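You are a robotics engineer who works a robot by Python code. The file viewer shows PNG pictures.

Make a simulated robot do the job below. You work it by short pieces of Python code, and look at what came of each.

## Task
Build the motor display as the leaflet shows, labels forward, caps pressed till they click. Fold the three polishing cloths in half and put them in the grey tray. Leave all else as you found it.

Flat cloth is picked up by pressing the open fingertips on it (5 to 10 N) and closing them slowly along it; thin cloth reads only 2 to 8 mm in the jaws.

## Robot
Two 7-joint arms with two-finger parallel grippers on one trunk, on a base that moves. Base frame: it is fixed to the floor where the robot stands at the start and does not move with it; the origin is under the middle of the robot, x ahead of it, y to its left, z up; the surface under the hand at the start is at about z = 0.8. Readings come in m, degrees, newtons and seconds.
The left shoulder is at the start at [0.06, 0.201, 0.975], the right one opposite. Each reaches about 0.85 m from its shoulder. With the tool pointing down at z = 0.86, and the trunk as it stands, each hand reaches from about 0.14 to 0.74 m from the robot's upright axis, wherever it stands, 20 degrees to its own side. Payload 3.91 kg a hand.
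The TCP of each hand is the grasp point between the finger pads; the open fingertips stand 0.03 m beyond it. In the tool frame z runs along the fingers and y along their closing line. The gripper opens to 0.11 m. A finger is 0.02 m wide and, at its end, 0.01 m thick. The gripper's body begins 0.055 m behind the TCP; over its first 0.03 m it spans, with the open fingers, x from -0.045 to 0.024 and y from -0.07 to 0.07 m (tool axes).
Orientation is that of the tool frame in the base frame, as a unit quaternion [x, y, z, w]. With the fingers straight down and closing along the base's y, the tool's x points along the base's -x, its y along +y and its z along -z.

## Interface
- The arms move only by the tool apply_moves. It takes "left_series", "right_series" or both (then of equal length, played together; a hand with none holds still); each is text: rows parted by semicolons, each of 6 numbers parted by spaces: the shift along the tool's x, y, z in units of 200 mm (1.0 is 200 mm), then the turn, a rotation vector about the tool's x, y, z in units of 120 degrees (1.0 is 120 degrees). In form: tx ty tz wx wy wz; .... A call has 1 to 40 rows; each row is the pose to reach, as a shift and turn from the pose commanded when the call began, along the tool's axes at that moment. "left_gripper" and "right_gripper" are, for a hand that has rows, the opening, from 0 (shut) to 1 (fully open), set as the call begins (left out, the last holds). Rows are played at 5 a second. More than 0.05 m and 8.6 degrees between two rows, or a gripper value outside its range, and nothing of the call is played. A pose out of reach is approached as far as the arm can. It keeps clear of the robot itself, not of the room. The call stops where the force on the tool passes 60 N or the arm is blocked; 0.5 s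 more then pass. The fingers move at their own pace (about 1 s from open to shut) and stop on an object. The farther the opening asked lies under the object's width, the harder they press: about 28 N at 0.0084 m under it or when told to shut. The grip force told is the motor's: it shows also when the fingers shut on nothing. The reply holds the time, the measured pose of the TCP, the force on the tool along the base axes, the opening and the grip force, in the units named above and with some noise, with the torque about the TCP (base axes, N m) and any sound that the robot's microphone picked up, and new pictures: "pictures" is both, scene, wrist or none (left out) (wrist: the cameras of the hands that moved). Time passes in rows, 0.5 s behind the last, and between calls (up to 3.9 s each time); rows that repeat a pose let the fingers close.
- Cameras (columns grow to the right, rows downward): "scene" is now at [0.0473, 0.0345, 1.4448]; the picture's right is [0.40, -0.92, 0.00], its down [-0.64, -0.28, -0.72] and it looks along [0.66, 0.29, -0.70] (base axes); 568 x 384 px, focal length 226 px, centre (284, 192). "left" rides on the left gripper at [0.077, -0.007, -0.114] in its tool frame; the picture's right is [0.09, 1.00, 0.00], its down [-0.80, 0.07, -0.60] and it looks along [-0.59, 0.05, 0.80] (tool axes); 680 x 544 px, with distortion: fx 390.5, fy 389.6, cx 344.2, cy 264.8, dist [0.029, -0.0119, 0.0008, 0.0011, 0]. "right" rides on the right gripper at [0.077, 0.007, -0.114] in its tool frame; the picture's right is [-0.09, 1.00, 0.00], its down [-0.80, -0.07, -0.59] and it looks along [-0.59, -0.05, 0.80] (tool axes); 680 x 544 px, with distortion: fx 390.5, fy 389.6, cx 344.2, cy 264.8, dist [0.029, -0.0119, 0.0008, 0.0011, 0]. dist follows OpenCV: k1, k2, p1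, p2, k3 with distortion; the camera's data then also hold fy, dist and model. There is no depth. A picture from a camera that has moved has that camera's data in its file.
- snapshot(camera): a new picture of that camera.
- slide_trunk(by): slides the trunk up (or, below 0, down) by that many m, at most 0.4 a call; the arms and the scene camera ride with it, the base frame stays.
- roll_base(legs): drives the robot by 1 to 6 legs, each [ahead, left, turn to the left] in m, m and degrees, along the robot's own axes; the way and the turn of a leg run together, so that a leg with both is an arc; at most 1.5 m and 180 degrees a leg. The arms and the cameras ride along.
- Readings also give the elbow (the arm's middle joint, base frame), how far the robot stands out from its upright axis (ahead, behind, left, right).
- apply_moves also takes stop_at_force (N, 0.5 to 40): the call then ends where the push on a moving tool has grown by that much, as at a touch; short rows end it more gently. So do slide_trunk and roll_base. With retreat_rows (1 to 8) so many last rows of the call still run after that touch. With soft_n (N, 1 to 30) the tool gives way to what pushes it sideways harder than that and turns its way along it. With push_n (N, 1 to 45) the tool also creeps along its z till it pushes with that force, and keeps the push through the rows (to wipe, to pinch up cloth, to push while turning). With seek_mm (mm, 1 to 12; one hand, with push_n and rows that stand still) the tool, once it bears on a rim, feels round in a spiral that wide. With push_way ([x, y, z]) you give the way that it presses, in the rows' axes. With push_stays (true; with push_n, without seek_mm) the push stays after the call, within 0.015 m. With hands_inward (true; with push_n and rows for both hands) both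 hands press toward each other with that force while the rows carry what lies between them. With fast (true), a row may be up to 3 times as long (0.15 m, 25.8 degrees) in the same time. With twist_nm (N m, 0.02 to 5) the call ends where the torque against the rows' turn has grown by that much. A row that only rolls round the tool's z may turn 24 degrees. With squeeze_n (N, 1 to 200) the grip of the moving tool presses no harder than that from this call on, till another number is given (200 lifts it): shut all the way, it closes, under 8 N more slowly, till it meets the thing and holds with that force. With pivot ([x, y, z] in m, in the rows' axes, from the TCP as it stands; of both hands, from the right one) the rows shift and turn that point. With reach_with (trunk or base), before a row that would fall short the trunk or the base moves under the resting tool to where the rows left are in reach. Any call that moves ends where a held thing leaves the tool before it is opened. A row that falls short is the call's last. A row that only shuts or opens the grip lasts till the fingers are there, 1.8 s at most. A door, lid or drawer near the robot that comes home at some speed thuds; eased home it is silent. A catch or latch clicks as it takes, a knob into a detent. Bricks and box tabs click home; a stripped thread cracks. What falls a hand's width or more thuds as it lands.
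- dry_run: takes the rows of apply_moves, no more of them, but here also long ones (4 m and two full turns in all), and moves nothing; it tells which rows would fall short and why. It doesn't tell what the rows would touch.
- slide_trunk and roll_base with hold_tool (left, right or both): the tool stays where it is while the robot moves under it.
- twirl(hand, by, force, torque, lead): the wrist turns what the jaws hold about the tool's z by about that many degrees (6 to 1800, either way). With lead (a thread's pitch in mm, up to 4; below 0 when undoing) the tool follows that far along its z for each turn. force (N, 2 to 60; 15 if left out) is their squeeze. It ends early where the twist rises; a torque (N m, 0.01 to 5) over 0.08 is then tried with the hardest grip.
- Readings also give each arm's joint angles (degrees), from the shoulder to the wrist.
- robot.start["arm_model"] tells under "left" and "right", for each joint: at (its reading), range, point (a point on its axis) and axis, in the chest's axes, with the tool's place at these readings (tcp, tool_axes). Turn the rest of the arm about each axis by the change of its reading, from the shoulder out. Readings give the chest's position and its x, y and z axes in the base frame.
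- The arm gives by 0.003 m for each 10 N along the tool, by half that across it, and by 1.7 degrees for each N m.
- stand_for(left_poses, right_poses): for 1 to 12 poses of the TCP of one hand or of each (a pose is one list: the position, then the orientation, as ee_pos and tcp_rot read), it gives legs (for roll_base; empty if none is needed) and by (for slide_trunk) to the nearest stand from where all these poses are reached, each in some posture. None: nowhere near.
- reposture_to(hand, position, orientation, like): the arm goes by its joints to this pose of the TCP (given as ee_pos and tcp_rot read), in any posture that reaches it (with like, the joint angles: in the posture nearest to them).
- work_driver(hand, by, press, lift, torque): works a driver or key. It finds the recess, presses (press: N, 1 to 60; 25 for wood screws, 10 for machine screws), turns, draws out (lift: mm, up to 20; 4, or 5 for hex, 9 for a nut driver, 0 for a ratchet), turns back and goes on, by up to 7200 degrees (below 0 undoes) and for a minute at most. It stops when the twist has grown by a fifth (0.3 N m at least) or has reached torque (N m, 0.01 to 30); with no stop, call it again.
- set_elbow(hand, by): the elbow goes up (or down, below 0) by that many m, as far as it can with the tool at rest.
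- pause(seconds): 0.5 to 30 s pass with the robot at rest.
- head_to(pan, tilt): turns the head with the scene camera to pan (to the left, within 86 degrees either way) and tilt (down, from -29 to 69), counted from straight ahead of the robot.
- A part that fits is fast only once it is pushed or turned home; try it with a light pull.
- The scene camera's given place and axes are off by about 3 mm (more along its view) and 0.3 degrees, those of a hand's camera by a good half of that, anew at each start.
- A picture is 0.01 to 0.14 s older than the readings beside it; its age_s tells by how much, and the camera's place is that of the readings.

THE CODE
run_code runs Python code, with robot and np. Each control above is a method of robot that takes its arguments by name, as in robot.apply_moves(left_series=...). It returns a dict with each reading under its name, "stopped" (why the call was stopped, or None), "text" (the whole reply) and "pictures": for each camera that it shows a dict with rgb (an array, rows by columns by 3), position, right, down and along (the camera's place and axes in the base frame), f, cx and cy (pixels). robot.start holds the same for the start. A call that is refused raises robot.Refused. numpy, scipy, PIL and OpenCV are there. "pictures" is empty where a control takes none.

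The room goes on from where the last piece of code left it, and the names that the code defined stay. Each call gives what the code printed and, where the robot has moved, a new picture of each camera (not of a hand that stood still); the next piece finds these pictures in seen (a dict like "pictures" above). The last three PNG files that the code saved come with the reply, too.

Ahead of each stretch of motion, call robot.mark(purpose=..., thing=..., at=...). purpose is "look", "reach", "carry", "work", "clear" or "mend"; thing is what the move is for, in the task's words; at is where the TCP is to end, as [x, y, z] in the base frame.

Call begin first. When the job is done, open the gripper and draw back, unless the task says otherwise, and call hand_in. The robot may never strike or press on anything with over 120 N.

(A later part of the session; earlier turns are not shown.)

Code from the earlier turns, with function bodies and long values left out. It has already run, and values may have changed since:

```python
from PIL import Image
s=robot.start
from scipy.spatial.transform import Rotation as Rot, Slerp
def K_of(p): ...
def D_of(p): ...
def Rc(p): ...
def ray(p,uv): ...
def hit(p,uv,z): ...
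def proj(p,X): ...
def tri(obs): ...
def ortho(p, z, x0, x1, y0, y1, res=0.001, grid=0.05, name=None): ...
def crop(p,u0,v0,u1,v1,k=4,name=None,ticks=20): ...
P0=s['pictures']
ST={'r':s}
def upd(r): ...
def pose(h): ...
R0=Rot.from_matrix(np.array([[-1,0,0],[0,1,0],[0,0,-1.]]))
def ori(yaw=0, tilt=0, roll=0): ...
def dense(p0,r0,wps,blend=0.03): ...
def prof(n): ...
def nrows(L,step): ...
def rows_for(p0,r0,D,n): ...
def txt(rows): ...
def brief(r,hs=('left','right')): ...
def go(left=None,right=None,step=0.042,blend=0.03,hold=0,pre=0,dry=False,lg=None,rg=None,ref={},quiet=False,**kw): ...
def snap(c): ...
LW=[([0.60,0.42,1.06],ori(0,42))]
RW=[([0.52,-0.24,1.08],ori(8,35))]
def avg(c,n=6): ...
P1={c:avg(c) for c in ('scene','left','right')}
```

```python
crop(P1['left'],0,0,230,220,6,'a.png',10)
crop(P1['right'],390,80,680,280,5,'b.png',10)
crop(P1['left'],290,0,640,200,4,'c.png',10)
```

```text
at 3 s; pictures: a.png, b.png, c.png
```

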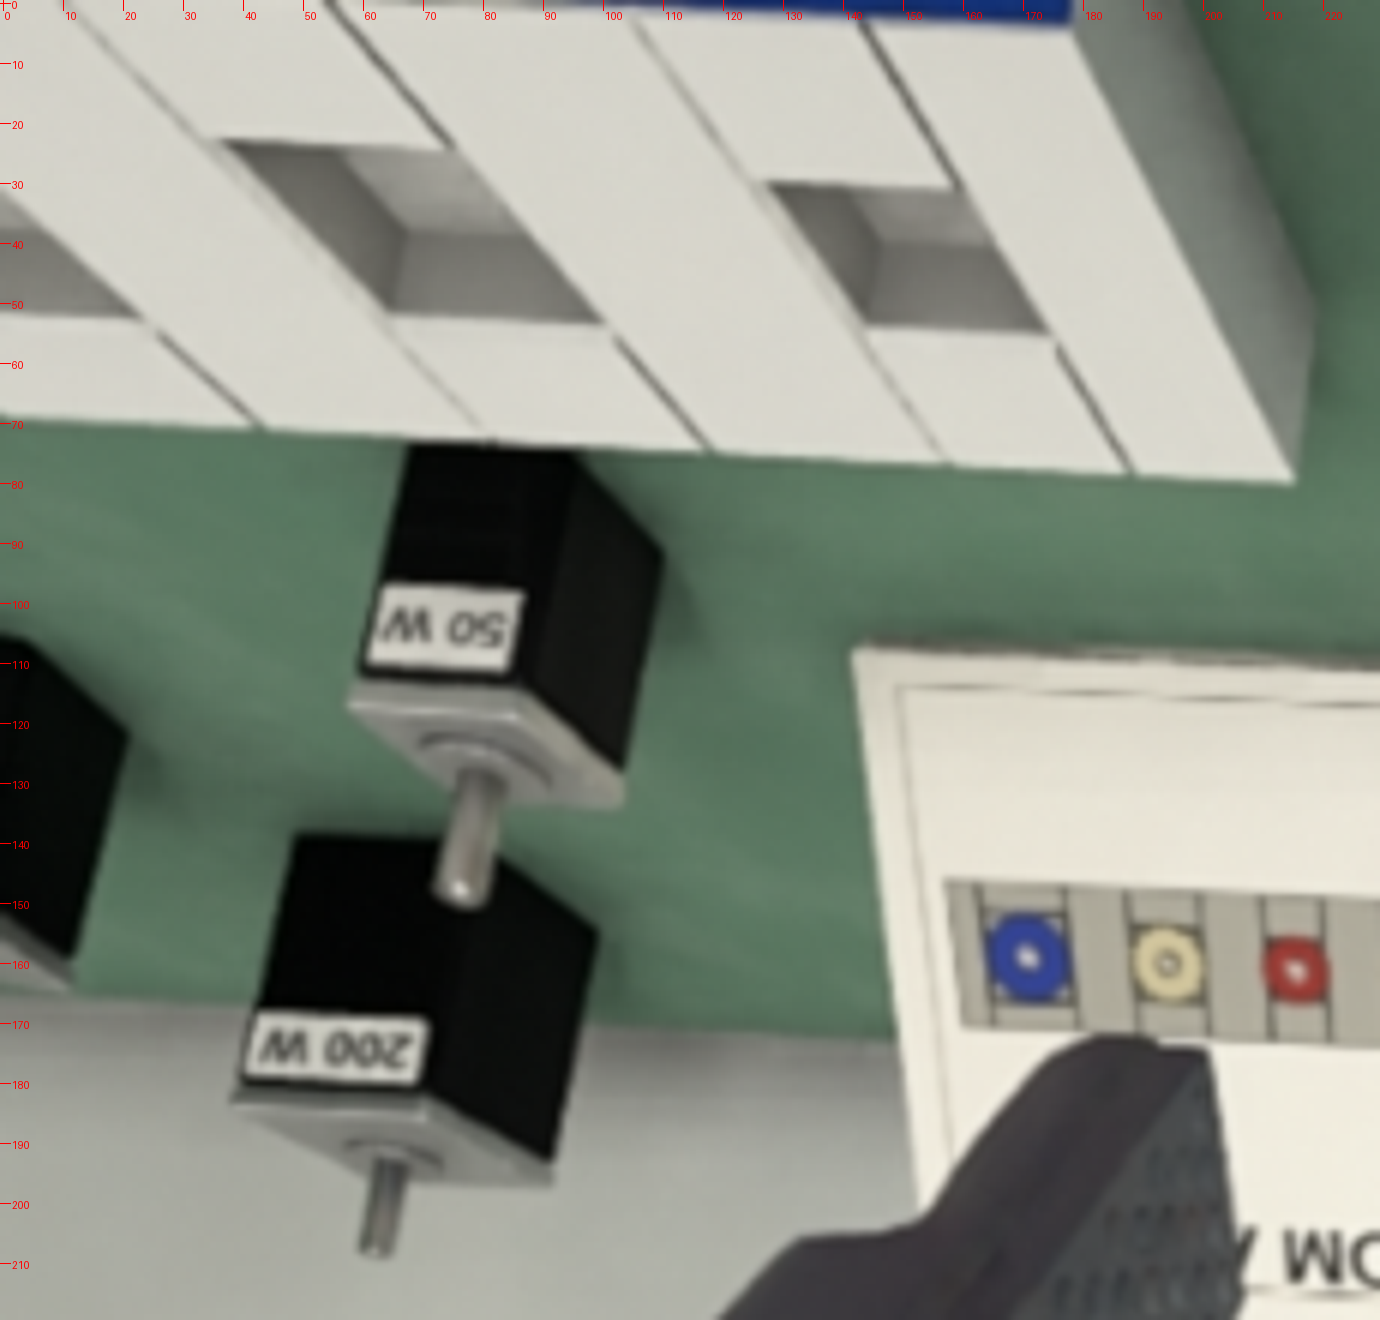

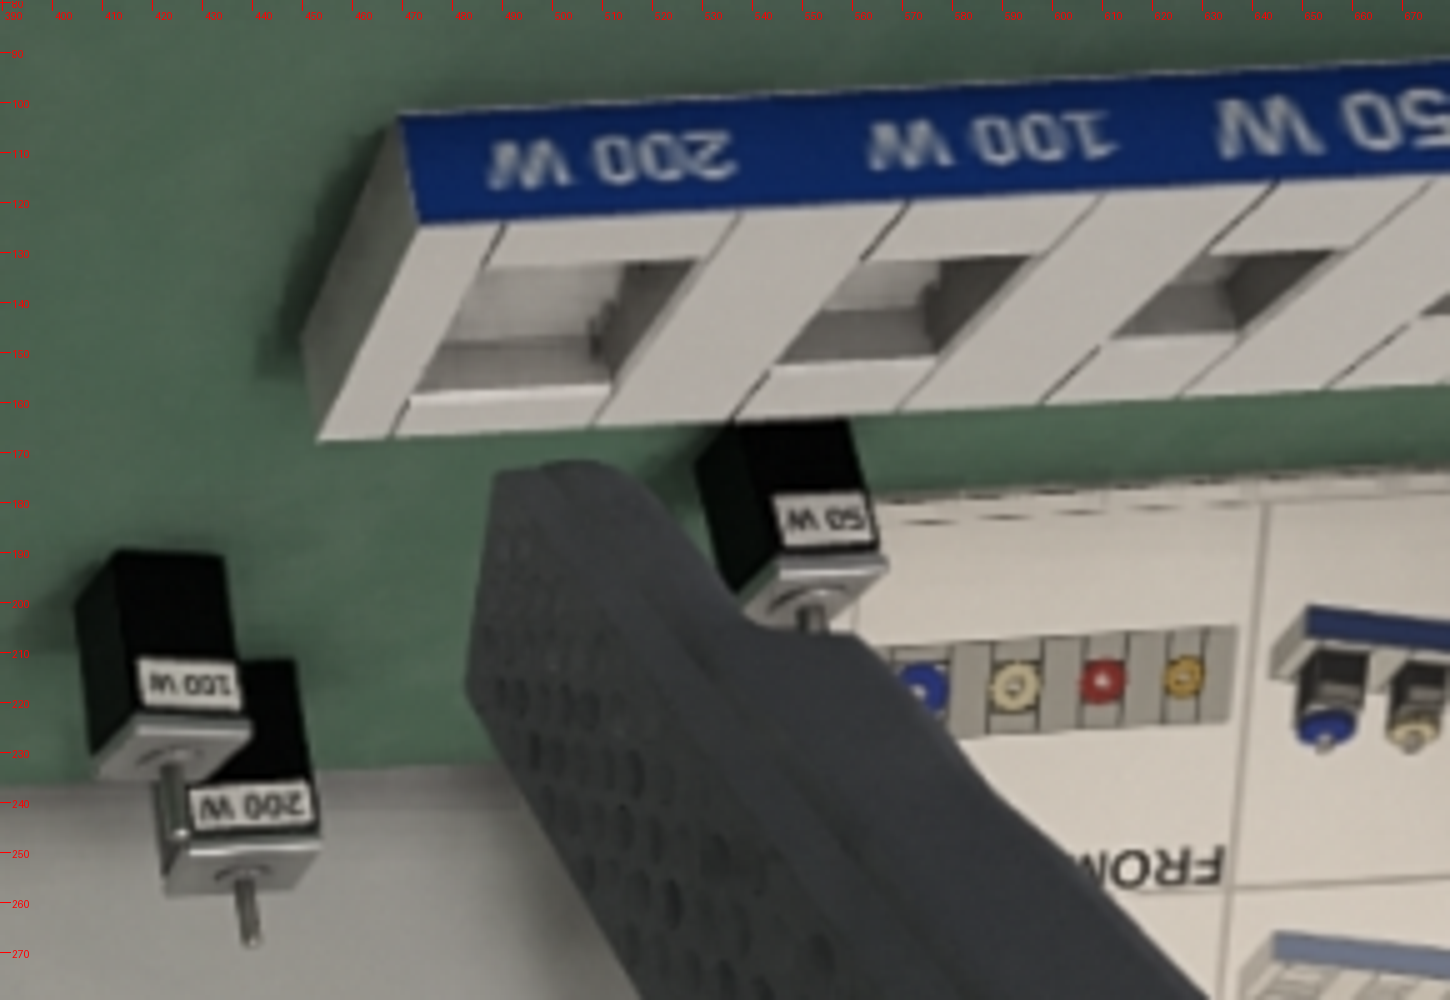

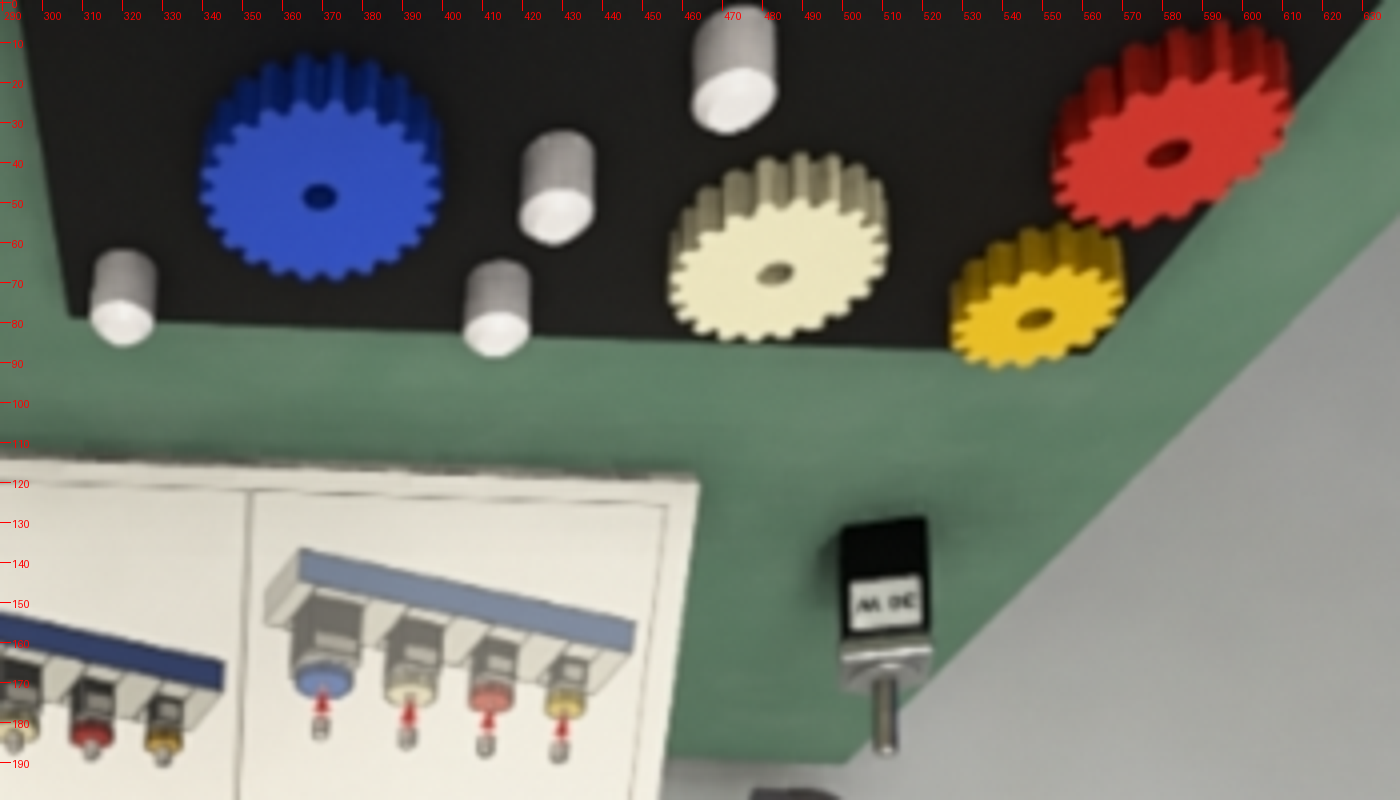

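```python
def cp(u0,v0,k): return lambda X,Y:(u0+X/k-.5,v0+Y/k-.5)
La=cp(0,0,6);Rb=cp(390,80,5);Lc=cp(290,0,4);Sc=cp(210,70,7)
L,R_,S_=P1['left'],P1['right'],P1['scene']
np.set_printoptions(precision=4,suppress=True,linewidth=160)
for n,a,b in [('50 fr',(347,707),(778,570)),('50 fl',(520,715),(888,565)),('200 fr',(230,1102),(190,848)),('200 fl',(420,1105),(322,843)),('200 tip',(376,1250),(251,940)),('p2 br',(385,312),(1105,342)),('p2 bl',(608,325),(1240,335)),('p2 fr',(215,138),(1212,255)),('p2 fl',(455,152),(1345,248)),('leaflet',(853,648),None)]:
    if b: print(n,*tri([(L,La(*a)),(R_,Rb(*b))]))
print('30 tip',*tri([(L,Lc(885,748)),(P0['scene'],(200+270/6-.5,70+338/6-.5))]))
print('100 tip',*tri([(R_,Rb(180,832)),(S_,Sc(1278,552))]))
print('50 tip',*tri([(L,La(460,888)),(S_,Sc(962,577))]))
print('base fr top',*tri([(R_,Rb(420,225)),(S_,Sc(1200,862))]))
print('base bl top',*tri([(L,La(1295,483)),(S_,Sc(655,645))]))
for z in (0.8,):
    print('200 bot',hit(L,[La(297,833),La(598,932)],z),hit(R_,Rb(295,660),z))
    print('100 bot',hit(R_,[Rb(118,550),Rb(222,556),Rb(75,603)],z))
    print('30 bot',hit(L,[Lc(843,528),Lc(925,516)],z))
    print('50 bot',hit(L,La(665,555),z),hit(R_,Rb(695,462),z))
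    print('base bot',hit(R_,[Rb(400,115),Rb(302,340)],z),hit(L,La(1317,305),z))
    print('leaflet bot',hit(L,[La(853,648),Lc(698,482)],z))
    print('table far',hit(L,[Lc(845,762),La(700,1025)],z),hit(R_,Rb(50,785),z))
print('leaflet top', *tri([(S_,Sc(375,85)),(P0['scene'],(200+383/6-.5,70+73/6-.5))]))
```

```text
50 fr [0.8898 0.0981 0.8589] [0.0015 0.0015]
50 fl [0.8876 0.1307 0.8588] [0.0012 0.0012]
200 fr [ 1.0614 -0.0347  0.8781] [0.0008 0.0008]
200 fl [1.057  0.0143 0.8776] [0.0004 0.0004]
200 tip [ 1.085  -0.008   0.9073] [0.0007 0.0007]
p2 br [0.812  0.1482 0.8337] [0.0005 0.0005]
p2 bl [0.8096 0.1838 0.8337] [0.0006 0.0006]
p2 fr [0.7751 0.1474 0.8352] [0.001 0.001]
p2 fl [0.7739 0.1813 0.8343] [0.0011 0.0011]
30 tip [0.9647 0.663  0.8648] [0.0011 0.0011]
100 tip [ 0.9931 -0.0602  0.8986] [0.0017 0.0017]
50 tip [0.9078 0.1135 0.8872] [0.0004 0.0004]
base fr top [ 0.7618 -0.0587  0.8372] [0.0019 0.0019]
base bl top [0.8345 0.2853 0.8336] [0.0007 0.0007]
200 bot [[ 1.0688 -0.0386  0.8   ]
 [ 1.1145  0.0137  0.8   ]] [1.0617 0.0163 0.8   ]
100 bot [[ 0.9742 -0.0747  0.8   ]
 [ 0.9793 -0.0368  0.8   ]
 [ 1.0122 -0.0813  0.8   ]]
30 bot [[0.9345 0.6343 0.8   ]
 [0.9236 0.6567 0.8   ]]
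50 bot [0.9255 0.1281 0.8   ] [0.9222 0.1021 0.8   ]
base bot [[ 0.7655 -0.0561  0.8   ]
 [ 0.8553 -0.05    0.8   ]] [0.8317 0.2857 0.8   ]
leaflet bot [[0.9542 0.1539 0.8   ]
 [0.9154 0.5777 0.8   ]]
table far [[1.1223 0.7225 0.8   ]
 [1.1764 0.0113 0.8   ]] [ 1.1831 -0.055   0.8   ]
leaflet top [0.6618 0.3699 1.2155] [0.0001 0.0001]
at 3 s; pictures: none, as the robot has not moved
```

```python
from scipy.optimize import least_squares
AM=s['arm_model']
def fk(h,q,full=False):
    m=AM[h]; R=np.eye(3); t=np.zeros(3); pts=[]
    for i in range(7):
        ax=np.array(m['axis'][i]);ax=ax/np.linalg.norm(ax); p=np.array(m['point'][i])
        pts.append(R@p+t)
        Ri=Rot.from_rotvec(ax*np.radians(q[i]-m['at'][i])).as_matrix()
        t=R@(p-Ri@p)+t; R=R@Ri
    P=R@np.array(m['tcp'])+t; A=R@np.array(m['tool_axes']).T
    return (P,A,np.array(pts)) if full else (P,A)
def chest_now():
    r=ST['r']; return np.array(r['chest position']),np.array(r['chest axes']).T
def chest_at(bx,by,hd,dz):
    Rz=Rot.from_euler('z',hd,degrees=True).as_matrix()
    return np.array([bx,by,0.978+dz])+Rz@np.array([0.004,0,0]),Rz
def ik(h,p,R,q0,ch=None,w=2e-4):
    c,A=ch or chest_now()
    pl=A.T@(np.array(p)-c); Rl=A.T@R.as_matrix()
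    rg=np.array(AM[h]['range']); q0=np.clip(np.array(q0,float),rg[:,0]+1,rg[:,1]-1)
    def f(q):
        P,M=fk(h,q)
        return np.r_[(P-pl),0.2*Rot.from_matrix(M@Rl.T).as_rotvec(),w*np.radians(q-q0)]
    o=least_squares(f,q0,bounds=(rg[:,0],rg[:,1]),x_scale=50.,max_nfev=60)
    return o.x,np.linalg.norm(o.fun[:6])
c,A=chest_now()
for h in ('left','right'):
    P,M,pts=fk(h,ST['r'][h+'_joint angles'],True); print(h,A@P+c,ST['r'][h+'_ee_pos'])
print(c,ST['r']['stands out'],ST['r']['robot x, y, heading'],ST['r']['trunk travel left (down, up)'])
def PL(p,R): return [float(x) for x in p]+[float(x) for x in R.as_quat()]
for t in (0,20,35,50):
    r=robot.stand_for(right_poses=[PL([1.085,-0.008,0.86],ori(5,t,180))])
    print(t,r['text'])
r=robot.stand_for(left_poses=[PL([0.82,0.635,0.835],ori(3,0,0)),PL([0.81,0.0,0.93],ori(3,0,0))]); print(r['text'])
```

```text
left [0.5971 0.4172 1.0594] [0.5987, 0.4185, 1.0602]
right [ 0.5168 -0.242   1.0772] [0.5185, -0.2409, 1.0797]
[0.0015 0.0003 0.9781] [0.63, 0.29, 0.49, 0.36] [-0.0036, 0.0021, -0.1] [-0.419, 0.171]
0 legs: [[0.45, 0.15, 0.0], [0.0, 0.0, 15.0]]
by: 0.1
20 legs: [[0.45, 0.075, 0.0]]
by: 0.1
35 legs: [[0.45, 0.0, 0.0]]
by: 0.1
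50 legs: [[0.375, 0.075, 0.0]]
by: -0.1
legs: [[0.375, 0.15, 0.0]]
by: 0.1
at 3 s; pictures: scene
```

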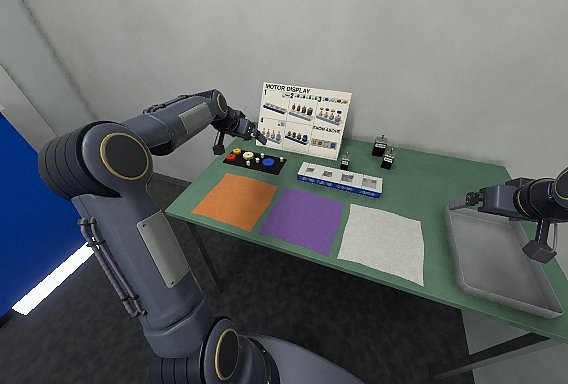

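```python
robot.mark(purpose='reach',thing='motors',at=[0.60,0.42,1.17])
r=upd(robot.slide_trunk(by=0.11)); brief(r); print(r['chest position'],r['trunk travel left (down, up)'])
P2={c:avg(c) for c in ('scene','left','right')}
a=np.vstack([P1['scene']['rgb'][280:384,140:480],P2['scene']['rgb'][280:384,140:480]])
a=np.clip((a/255.)**0.6*255,0,255).astype(np.uint8)
Image.fromarray(a).resize((340*4,208*4),Image.BICUBIC).save('a.png')
```

```text
t 4.8 stopped: None
  left [0.5991, 0.4193, 1.1693] z [ 0.672 -0.001 -0.741] y [0.002 1.    0.001] F [0.6, 0.2, 0.4] T [-0.01, 0.1, 0.0] w 0.1098 gf 0.0 q [20.0, 18.5, 3.7, 76.3, -6.0, 39.5, -21.8]
  right [0.5194, -0.2409, 1.1881] z [ 0.569  0.083 -0.818] y [-0.143  0.99   0.001] F [0.2, -1.0, -0.1] T [0.1, 0.03, 0.1] w 0.1098 gf 0.1 q [-29.1, 6.9, -25.1, 95.6, -16.6, 44.9, -1.1]
[0.0019, 0.0004, 1.0881] [-0.529, 0.061]
at 5 s; pictures: scene, right, left, a.png
```

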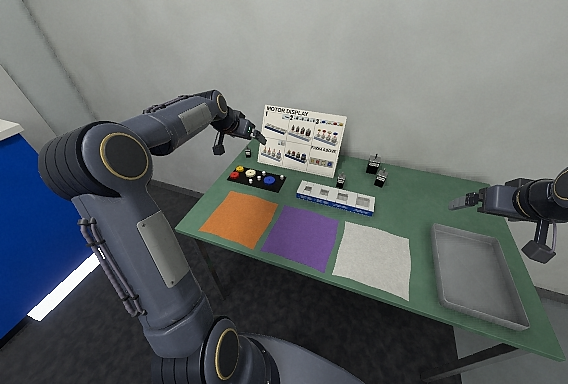

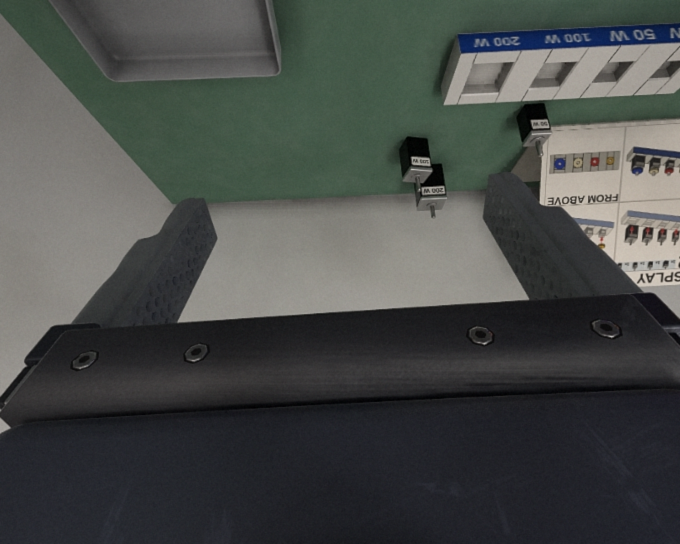

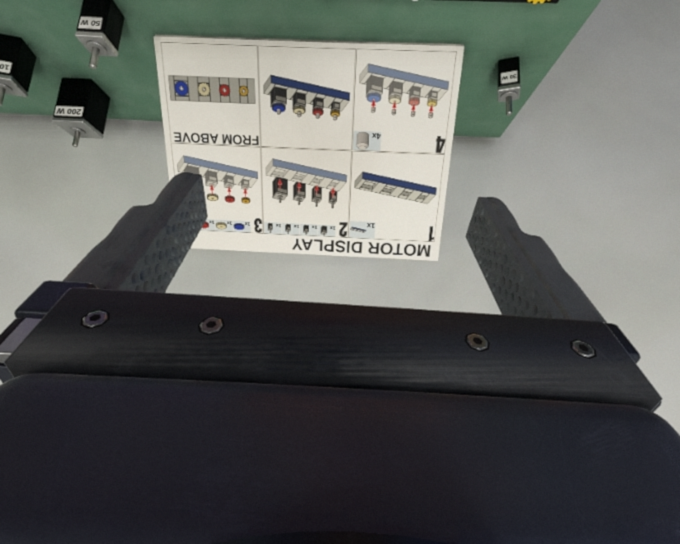

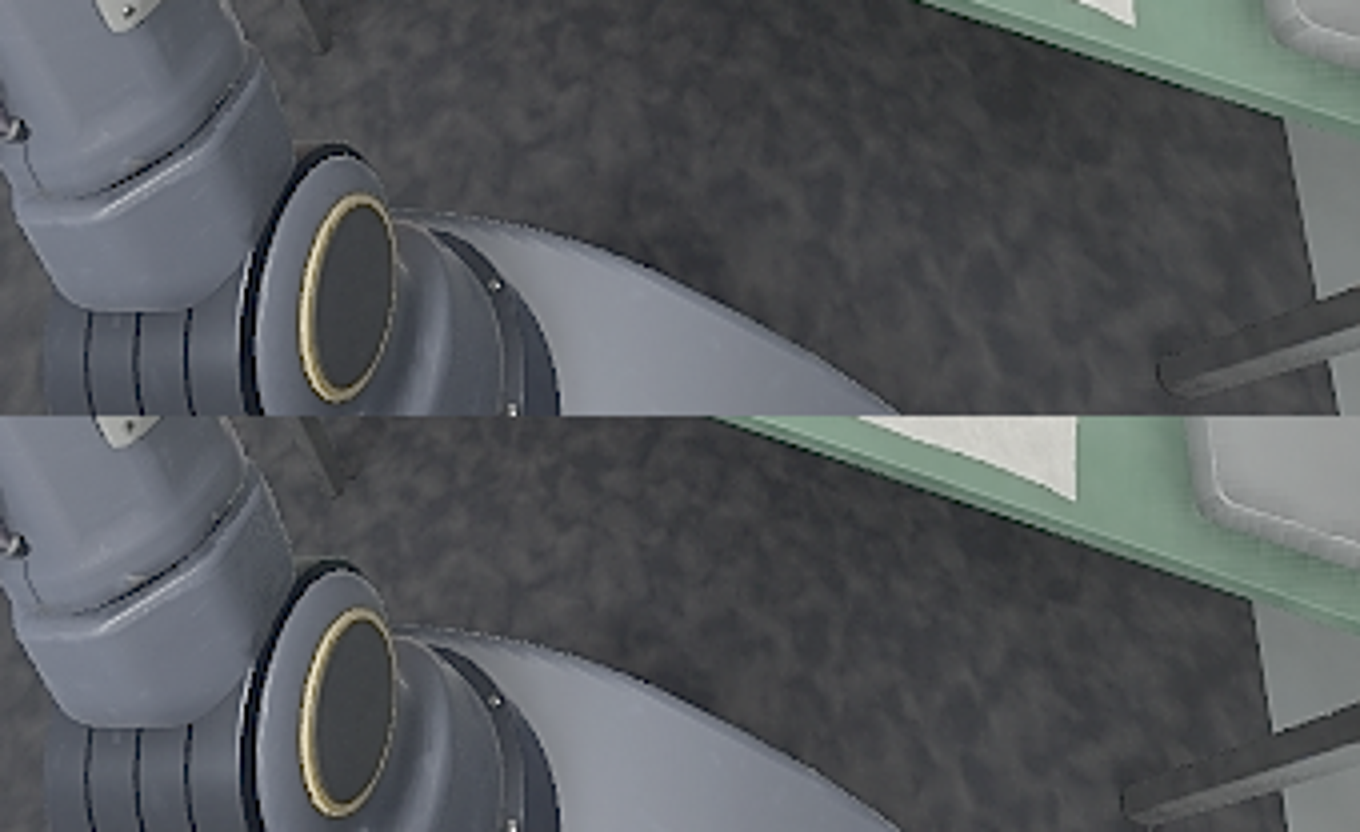

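```python
def dryrows(h,poses):
    p0,r0=pose(h)
    rows=[np.r_[r0.inv().apply(np.array(p)-p0)/0.2,np.degrees((r0.inv()*R).as_rotvec())/120] for p,R in poses]
    return robot.dry_run(**{h+'_series':txt(rows)})
for z in (0.95,0.85,0.78,0.70):
    ps=[([0.40,-0.1,1.0],ori(0,0)),([0.36,-0.0,z],ori(0,-20))]+[([x,0.0,z],ori(0,-20)) for x in np.arange(0.34,0.06,-0.02)]
    r=dryrows('right',ps); print(z,r['text'],'\n')
S2=P2['scene']
sil=[(245,332),(265,333),(280,337),(300,346),(330,362),(362,383)]
for z in (1.0,0.95,0.9,0.78): print(z,hit(S2,sil,z)[:,:2].round(3).tolist())
crop(P2['left'],140,20,540,280,3,'a.png',20)
crop(P2['scene'],220,90,400,220,7,'b.png',10)
```

```text
0.95 right hand would fall short: row 11, 12, 13, 14, 15, 16, 17 (row 11: the arm would meet the robot's body; short by 0.019 m and 0.0 degrees; the last pose is in reach with the trunk moved by -0.05 m; with reach_with the robot looks for a place from which the rows are in reach) 

0.85 right hand would fall short: row 11, 12, 13, 14, 15, 16, 17 (row 11: the arm would meet the robot's body; short by 0.02 m and 0.0 degrees; the last pose is in reach with the trunk moved by -0.15 m; with reach_with the robot looks for a place from which the rows are in reach) 

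0.78 right hand would fall short: row 9, 10, 11, 12, 13, 14, 15, 16, 17 (row 9: the arm would meet the robot's body; short by 0.015 m and 0.0 degrees; the last pose is in reach with the trunk moved by -0.2 m; with reach_with the robot looks for a place from which the rows are in reach) 

0.7 right hand would fall short: row 9, 10, 11, 12, 13, 14, 15, 16, 17 (row 9: the arm would meet the robot's body; short by 0.02 m and 0.0 degrees; the last pose is in reach with the trunk moved by -0.3 m; with reach_with the robot looks for a place from which the rows are in reach) 

1.0 [[0.14, 0.166], [0.155, 0.126], [0.162, 0.093], [0.163, 0.048], [0.162, -0.016], [0.155, -0.08]]
0.95 [[0.148, 0.178], [0.165, 0.134], [0.172, 0.098], [0.174, 0.05], [0.173, -0.02], [0.165, -0.09]]
0.9 [[0.156, 0.19], [0.175, 0.142], [0.182, 0.104], [0.184, 0.051], [0.183, -0.025], [0.175, -0.1]]
0.78 [[0.176, 0.218], [0.198, 0.162], [0.207, 0.116], [0.209, 0.054], [0.208, -0.035], [0.198, -0.124]]
at 5 s; pictures: scene, a.png, b.png
```

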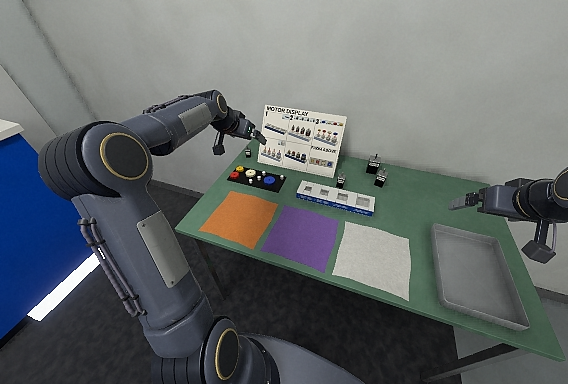

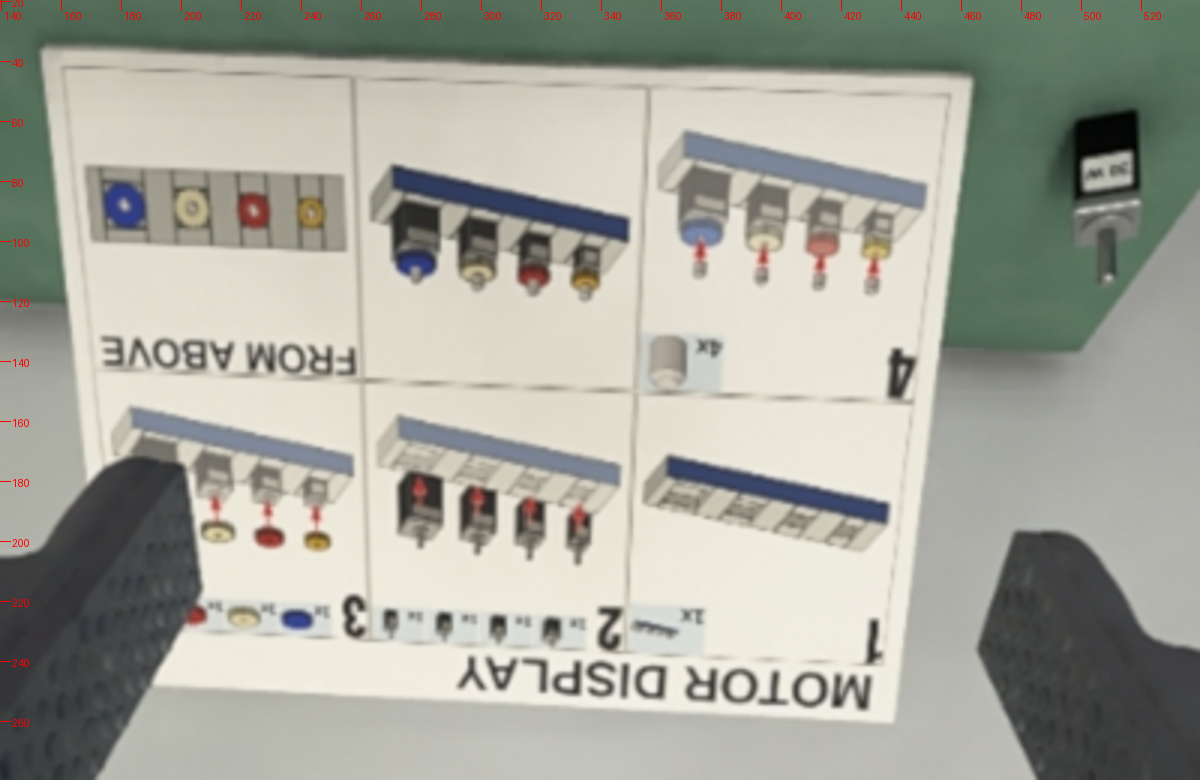

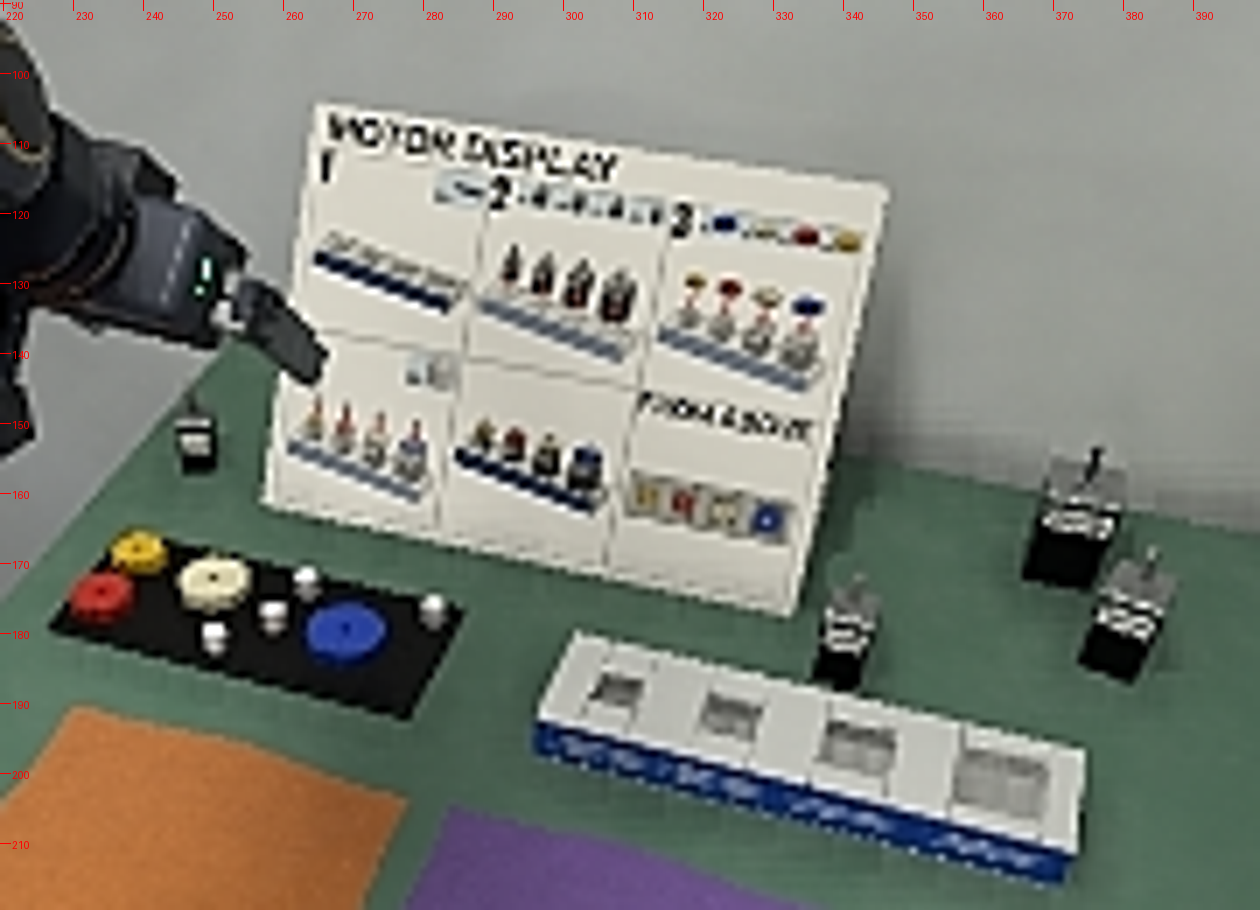

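```python
import re
def probe(z,y,R,h='right'):
    xs=np.arange(0.30,0.0,-0.01)
    ps=[([0.40,-0.15,1.0],ori(0,0)),([0.38,y,z],R)]+[([x,y,z],R) for x in xs]
    r=dryrows(h,ps); m=re.search(r'\(row (\d+): ([^;]*);\s*short by ([\d.]+) m and ([\d.]+)',r['text'])
    if m: 
        i=int(m.group(1)); return (round(float(xs[i-3]),3) if i>=3 else None,m.group(2),m.group(3),m.group(4))
    return r['text']
for z in (0.9,0.85,0.8,0.75,0.7,0.65,0.6,0.55):
    print(z,probe(z,0.0,ori(0,-40)),probe(z,0.0,ori(0,0)))
La2=cp(140,20,3);Sb2=cp(220,90,7)
print('leaflet TL',*tri([(P2['left'],La2(894,722)),(P2['scene'],Sb2(316,101)),(P1['scene'],Sc(375,85))]))
print('leaflet BL',*tri([(P2['left'],La2(972,78)),(P1['left'],Lc(698,482))]))
print('leaflet BR',*tri([(P2['left'],La2(42,48)),(P1['left'],La(853,648))]))
print('30 tip',*tri([(P2['left'],La2(1107,280)),(P1['left'],Lc(885,750))]))
```

```text
0.9 (0.2, "the arm would meet the robot's body", '0.013', '0.0') (0.19, "the arm would meet the robot's body", '0.008', '0.0')
0.85 (0.2, "the arm would meet the robot's body", '0.009', '0.0') (0.2, "the arm would meet the robot's body", '0.01', '0.0')
0.8 (0.16, "the arm would meet the robot's body", '0.009', '0.0') (0.28, "the arm would meet the robot's body", '0.005', '0.0')
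0.75 (0.18, "the arm would meet the robot's body", '0.005', '0.0') (0.28, "the arm would meet the robot's body", '0.009', '0.0')
0.7 (0.18, "the arm would meet the robot's body", '0.005', '0.0') (0.27, "the arm would meet the robot's body", '0.005', '0.0')
0.65 (0.07, "the arm would meet the robot's body", '0.009', '0.0') (0.22, "the arm would meet the robot's body", '0.004', '0.0')
0.6 (0.01, "the arm would meet the robot's body", '0.01', '0.0') (0.21, "the arm would meet the robot's body", '0.006', '0.0')
0.55 (0.04, 'joint 2 at its end (1 is at the shoulder)', '0.007', '0.0') (0.14, "the arm would meet the robot's body", '0.008', '0.0')
leaflet TL [1.0746 0.5949 1.0611] [0.0013 0.0005 0.0011]
leaflet BL [0.9106 0.5757 0.8032] [0.0003 0.0003]
leaflet BR [0.9476 0.1573 0.8039] [0. 0.]
30 tip [0.9409 0.6501 0.8757] [0.0002 0.0002]
at 5 s; pictures: scene
```

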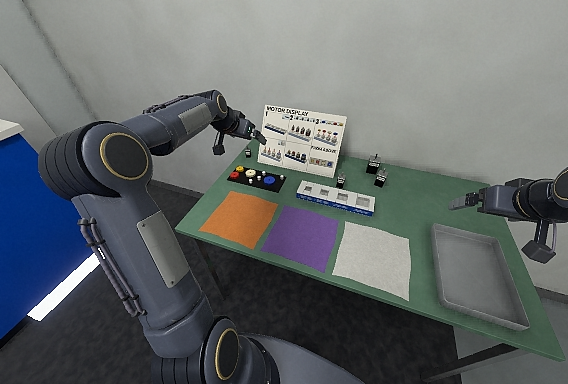

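```python
def parse(r,vals,n0):
    m=re.search(r'\(row (\d+): ([^;]*);\s*short by ([\d.]+) m and ([\d.]+)',r['text'])
    if m:
        i=int(m.group(1))-1-n0; return (round(float(vals[i]),3) if i>=0 else 'pre%d'%i,m.group(2)[:32],m.group(3))
    return 'free'
# camera housing as a probe, raised under the chest
for h,ys in (('right',(-0.22,-0.15,-0.08,0.0)),('left',(0.0,0.08,0.15,0.22))):
  for y in ys:
    out=[]
    for x in (0.24,0.14,0.06):
        R=ori(0,0) if x>0.2 else ori(0,-55)
        zs=np.arange(0.56,0.80,0.01)
        sg=1 if h=='left' else -1
        ps=[([0.40,0.2*sg,1.0],ori(0,0)),([0.36,y,0.62],R),([x,y,0.56],R)]+[([x,y,z],R) for z in zs]
        out.append(parse(dryrows(h,ps),zs,3))
    print(h,y,out)
```

```text
right -0.22 [(0.7, "the arm would meet the robot's b", '0.008'), (0.69, "the arm would meet the robot's b", '0.011'), (0.69, "the arm would meet the robot's b", '0.011')]
right -0.15 [(0.7, "the arm would meet the robot's b", '0.008'), (0.69, "the arm would meet the robot's b", '0.011'), (0.69, "the arm would meet the robot's b", '0.012')]
right -0.08 [(0.7, "the arm would meet the robot's b", '0.007'), (0.69, "the arm would meet the robot's b", '0.01'), (0.69, "the arm would meet the robot's b", '0.011')]
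right 0.0 [(0.7, "the arm would meet the robot's b", '0.008'), (0.69, "the arm would meet the robot's b", '0.01'), ('pre-1', 'joint 2 at its end (1 is at the ', '0.01')]
left 0.0 [(0.7, "the arm would meet the robot's b", '0.006'), (0.69, "the arm would meet the robot's b", '0.009'), ('pre-1', 'joint 2 at its end (1 is at the ', '0.01')]
left 0.08 [(0.7, "the arm would meet the robot's b", '0.006'), (0.69, "the arm would meet the robot's b", '0.01'), (0.69, "the arm would meet the robot's b", '0.011')]
left 0.15 [(0.7, "the arm would meet the robot's b", '0.006'), (0.69, "the arm would meet the robot's b", '0.01'), (0.69, "the arm would meet the robot's b", '0.011')]
left 0.22 [(0.7, "the arm would meet the robot's b", '0.006'), (0.69, "the arm would meet the robot's b", '0.01'), (0.69, "the arm would meet the robot's b", '0.011')]
at 5 s; pictures: scene
```

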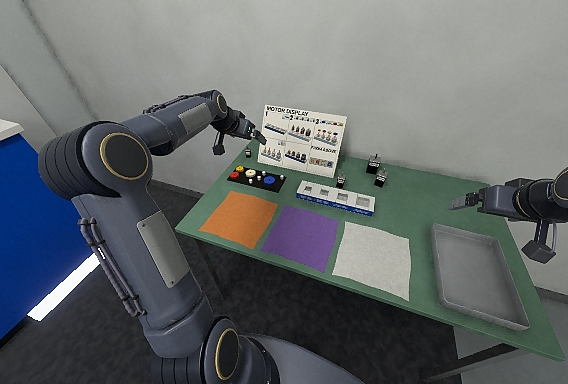

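```python
ch=chest_at(0.325,0.17,3.5,0.165)
qL=ST['r']['left_joint angles'];qR=ST['r']['right_joint angles']
T=[('left','30W',[0.934,0.647,0.847],ori(26,40)),('left','p1',[0.78,0.248,0.862],ori(3.5,40)),
('right','50W',[0.90,0.114,0.85],ori(4,20)),('right','p2',[0.79,0.165,0.865],ori(3.5,20)),
('right','100W',[0.99,-0.058,0.86],ori(-9,20)),('right','200W',[1.08,-0.008,0.868],ori(5,25)),('right','200W up',[1.06,-0.008,0.93],ori(5,25)),
('left','yel',[0.82,0.635,0.835],ori(3.5,0)),('left','s4',[0.805,0.0,0.96],ori(3.5,0))]
for h,n,p,R in T:
    q,e=ik(h,p,R,qL if h=='left' else qR,ch); P,M,pts=fk(h,q,True)
    print(n,q.round(0),round(e,4),'reach',np.linalg.norm(pts[5]-pts[1]).round(3),'elbow',(ch[1]@pts[3]+ch[0]).round(2))
S2=P2['scene']
print('table edge',hit(S2,[(176,229),(300,271),(450,323),(563,361)],0.8))
print('legs',hit(S2,[(223,299),(423,378)],0.0))
ortho(S2,0.8,0.3,1.25,-0.85,0.8,0.0012,0.1,'a.png')
```

```text
30W [ 15.  62. -19.  77.  11.  -6. -12.] 0.0 reach 0.509 elbow [0.66 0.52 1.26]
p1 [-48.  71. -28. 120.  24. -31.  12.] 0.0 reach 0.328 elbow [0.6  0.2  1.33]
50W [-27.  68. -26.  89.  -4.  11.  19.] 0.0 reach 0.462 elbow [0.67 0.08 1.31]
p2 [-46.  66. -30. 108.   6.   3.  25.] 0.0 reach 0.381 elbow [0.6  0.15 1.35]
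100W [ -4.  65. -22.  71.  -6.  23.  12.] 0.0 reach 0.529 elbow [ 0.71 -0.04  1.28]
200W [ -0.  76. -14.  45.  -7.  33.  -1.] 0.0 reach 0.6 elbow [ 0.73 -0.03  1.22]
200W up [ -4.  66. -15.  56.  -7.  34.  -0.] 0.0 reach 0.575 elbow [ 0.71 -0.04  1.28]
yel [ 24.  58.  -9.  72. -15.  42. -18.] 0.0 reach 0.526 elbow [0.63 0.56 1.27]
s4 [-46.  74.  -6.  57.  -9.  63.  49.] 0.0 reach 0.57 elbow [0.61 0.2  1.31]
table edge [[ 0.3796  0.6636  0.8   ]
 [ 0.4139  0.1328  0.8   ]
 [ 0.4407 -0.3383  0.8   ]
 [ 0.4594 -0.6112  0.8   ]]
legs [[ 0.4129  0.6369  0.    ]
 [ 0.5013 -0.5789  0.    ]]
at 5 s; pictures: a.png
```

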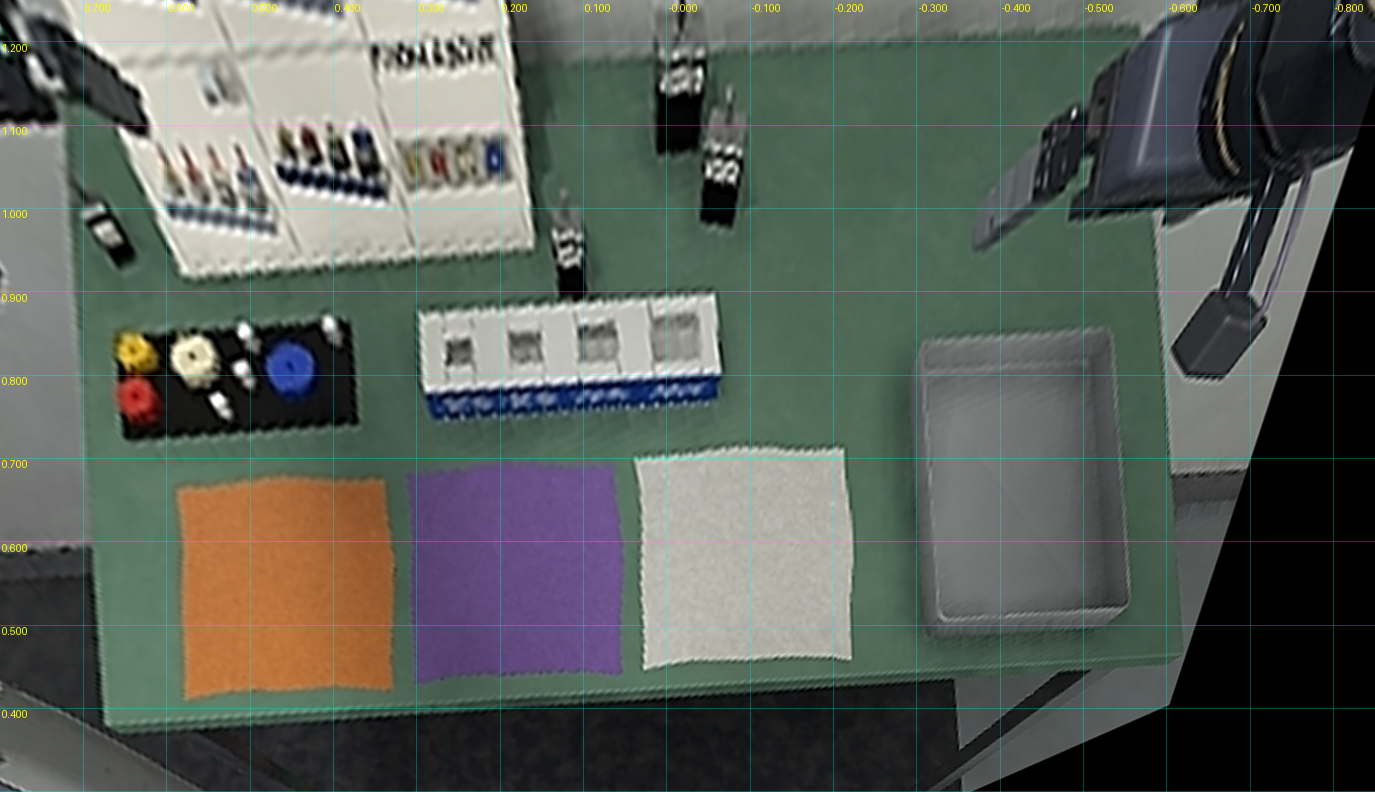

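```python
robot.mark(purpose='reach',thing='30 W motor',at=[0.88,0.62,1.23])
r=upd(robot.slide_trunk(by=0.058)); print(r['chest position'],r['stopped'])
r=upd(robot.roll_base(legs=[[0.318,0.16,3.6]])); brief(r); print(r['robot x, y, heading'],r['chest position'],r['trunk travel left (down, up)'])
```

```text
[0.0021, 0.0005, 1.1457] None
t 8.5 stopped: None
  left [0.8832, 0.6226, 1.2295] z [ 0.672  0.043 -0.739] y [-0.063  0.998  0.001] F [0.5, 0.1, 0.5] T [-0.01, 0.09, 0.01] w 0.1098 gf 0.0 q [20.0, 18.3, 3.8, 76.4, -6.1, 39.6, -21.8]
  right [0.8449, -0.0408, 1.2478] z [ 0.565  0.119 -0.817] y [-0.203  0.979  0.002] F [0.4, -0.8, -0.2] T [0.09, 0.03, 0.09] w 0.1098 gf 0.0 q [-29.2, 6.7, -25.0, 95.6, -16.8, 45.2, -0.9]
[0.313, 0.1687, 3.9] [0.3145, 0.1674, 1.1457] [-0.587, 0.003]
at 9 s; pictures: scene, right, left
```

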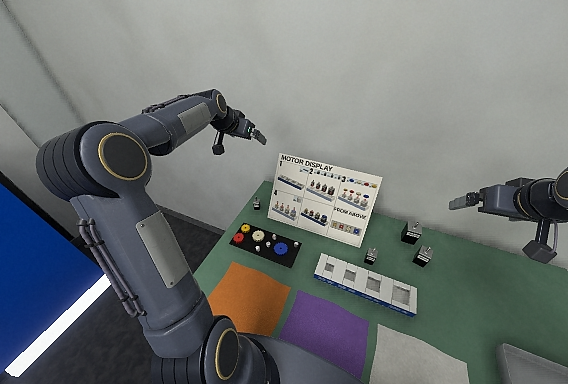

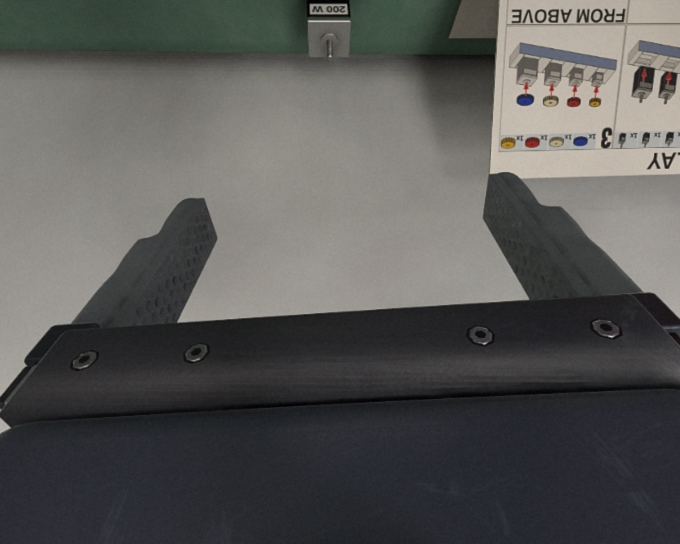

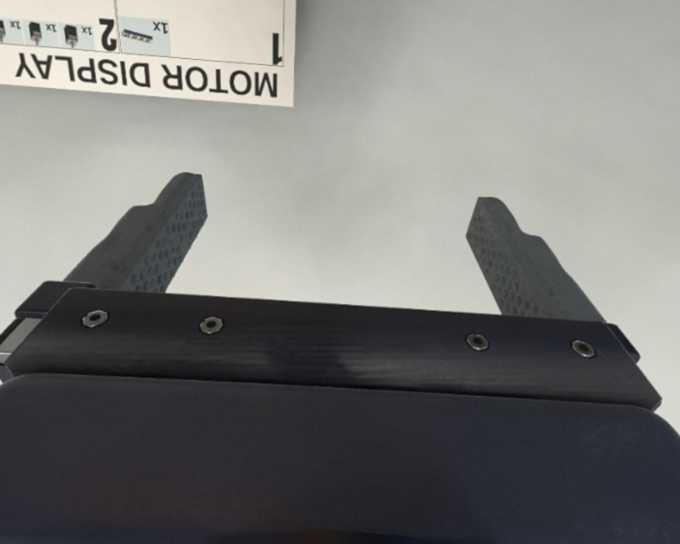

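```python
P3={c:avg(c,4) for c in ('scene','left','right')}
robot.mark(purpose='reach',thing='30 W motor',at=[0.888,0.624,0.922])
LW=[([0.86,0.62,1.05],ori(20,37)),([0.888,0.624,0.922],ori(26,35))]
RW=[([0.80,0.04,1.00],ori(3.5,0))]
go(LW,RW,dry=True)
r=go(LW,RW,lg=0.06,rg=0.07)
```

```text
10 rows; every row is in reach
t 11.7 stopped: None
  left [0.8887, 0.6242, 0.9209] z [ 0.513  0.249 -0.821] y [-0.432  0.902  0.004] F [0.2, 0.1, 0.6] T [-0.03, 0.06, 0.01] w 0.06 gf 0.1 q [7.1, 49.9, -24.0, 87.8, -14.2, 2.3, 13.9]
  right [0.8012, 0.0395, 1.0001] z [ 0.002 -0.004 -1.   ] y [-0.06   0.998 -0.004] F [0.1, 0.0, 0.1] T [0.0, 0.01, 0.01] w 0.0699 gf 0.0 q [-24.3, 39.4, -22.0, 99.1, -8.8, 46.1, 13.2]
  # left joints allow a turn about the tool's z of: [240.0, -240.0]
  # right joints allow a turn about the tool's z of: [210.0, -220.0]
at 12 s; pictures: scene, right, left
```

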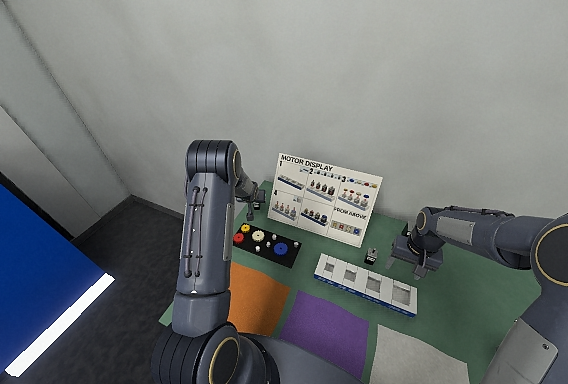

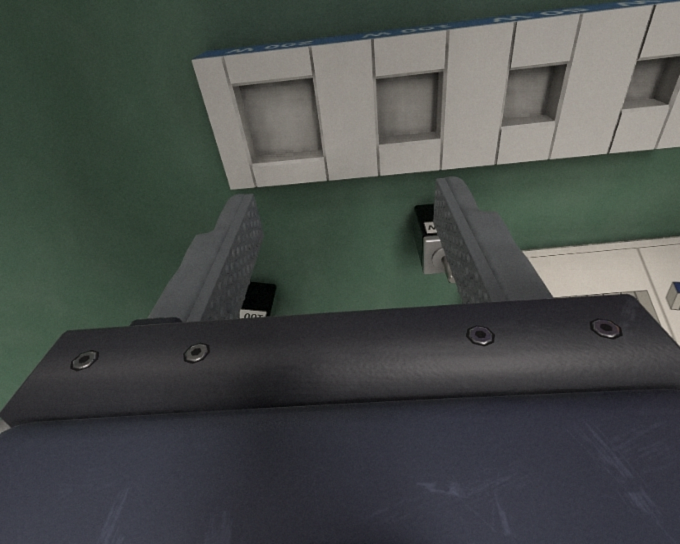

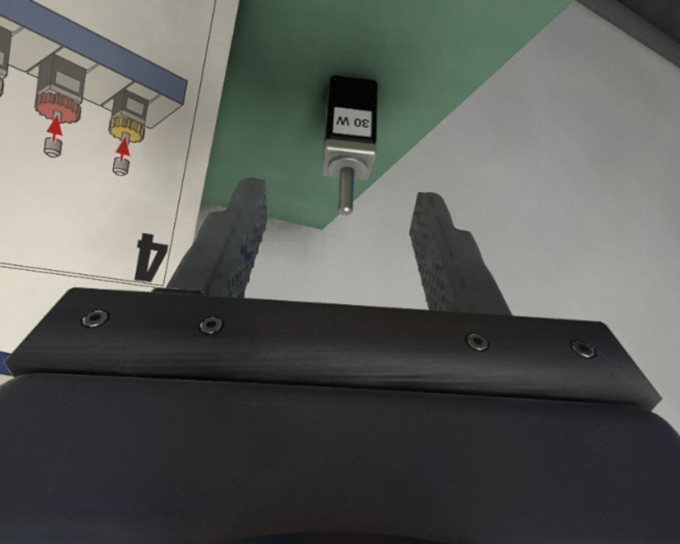

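```python
P4={c:avg(c,5) for c in ('scene','left','right')}
def gam(p,g=0.7):
    q=dict(p); q['rgb']=np.clip((p['rgb']/255.)**g*255,0,255).astype(np.uint8); return q
crop(gam(P4['left']),290,60,410,225,7,'a.png',10)
ortho(P4['right'],0.834,0.73,0.87,-0.08,0.29,0.00025,0.02,'b.png')
crop(P4['right'],180,0,680,200,3,'c.png',20)
```

```text
at 12 s; pictures: a.png, b.png, c.png
```

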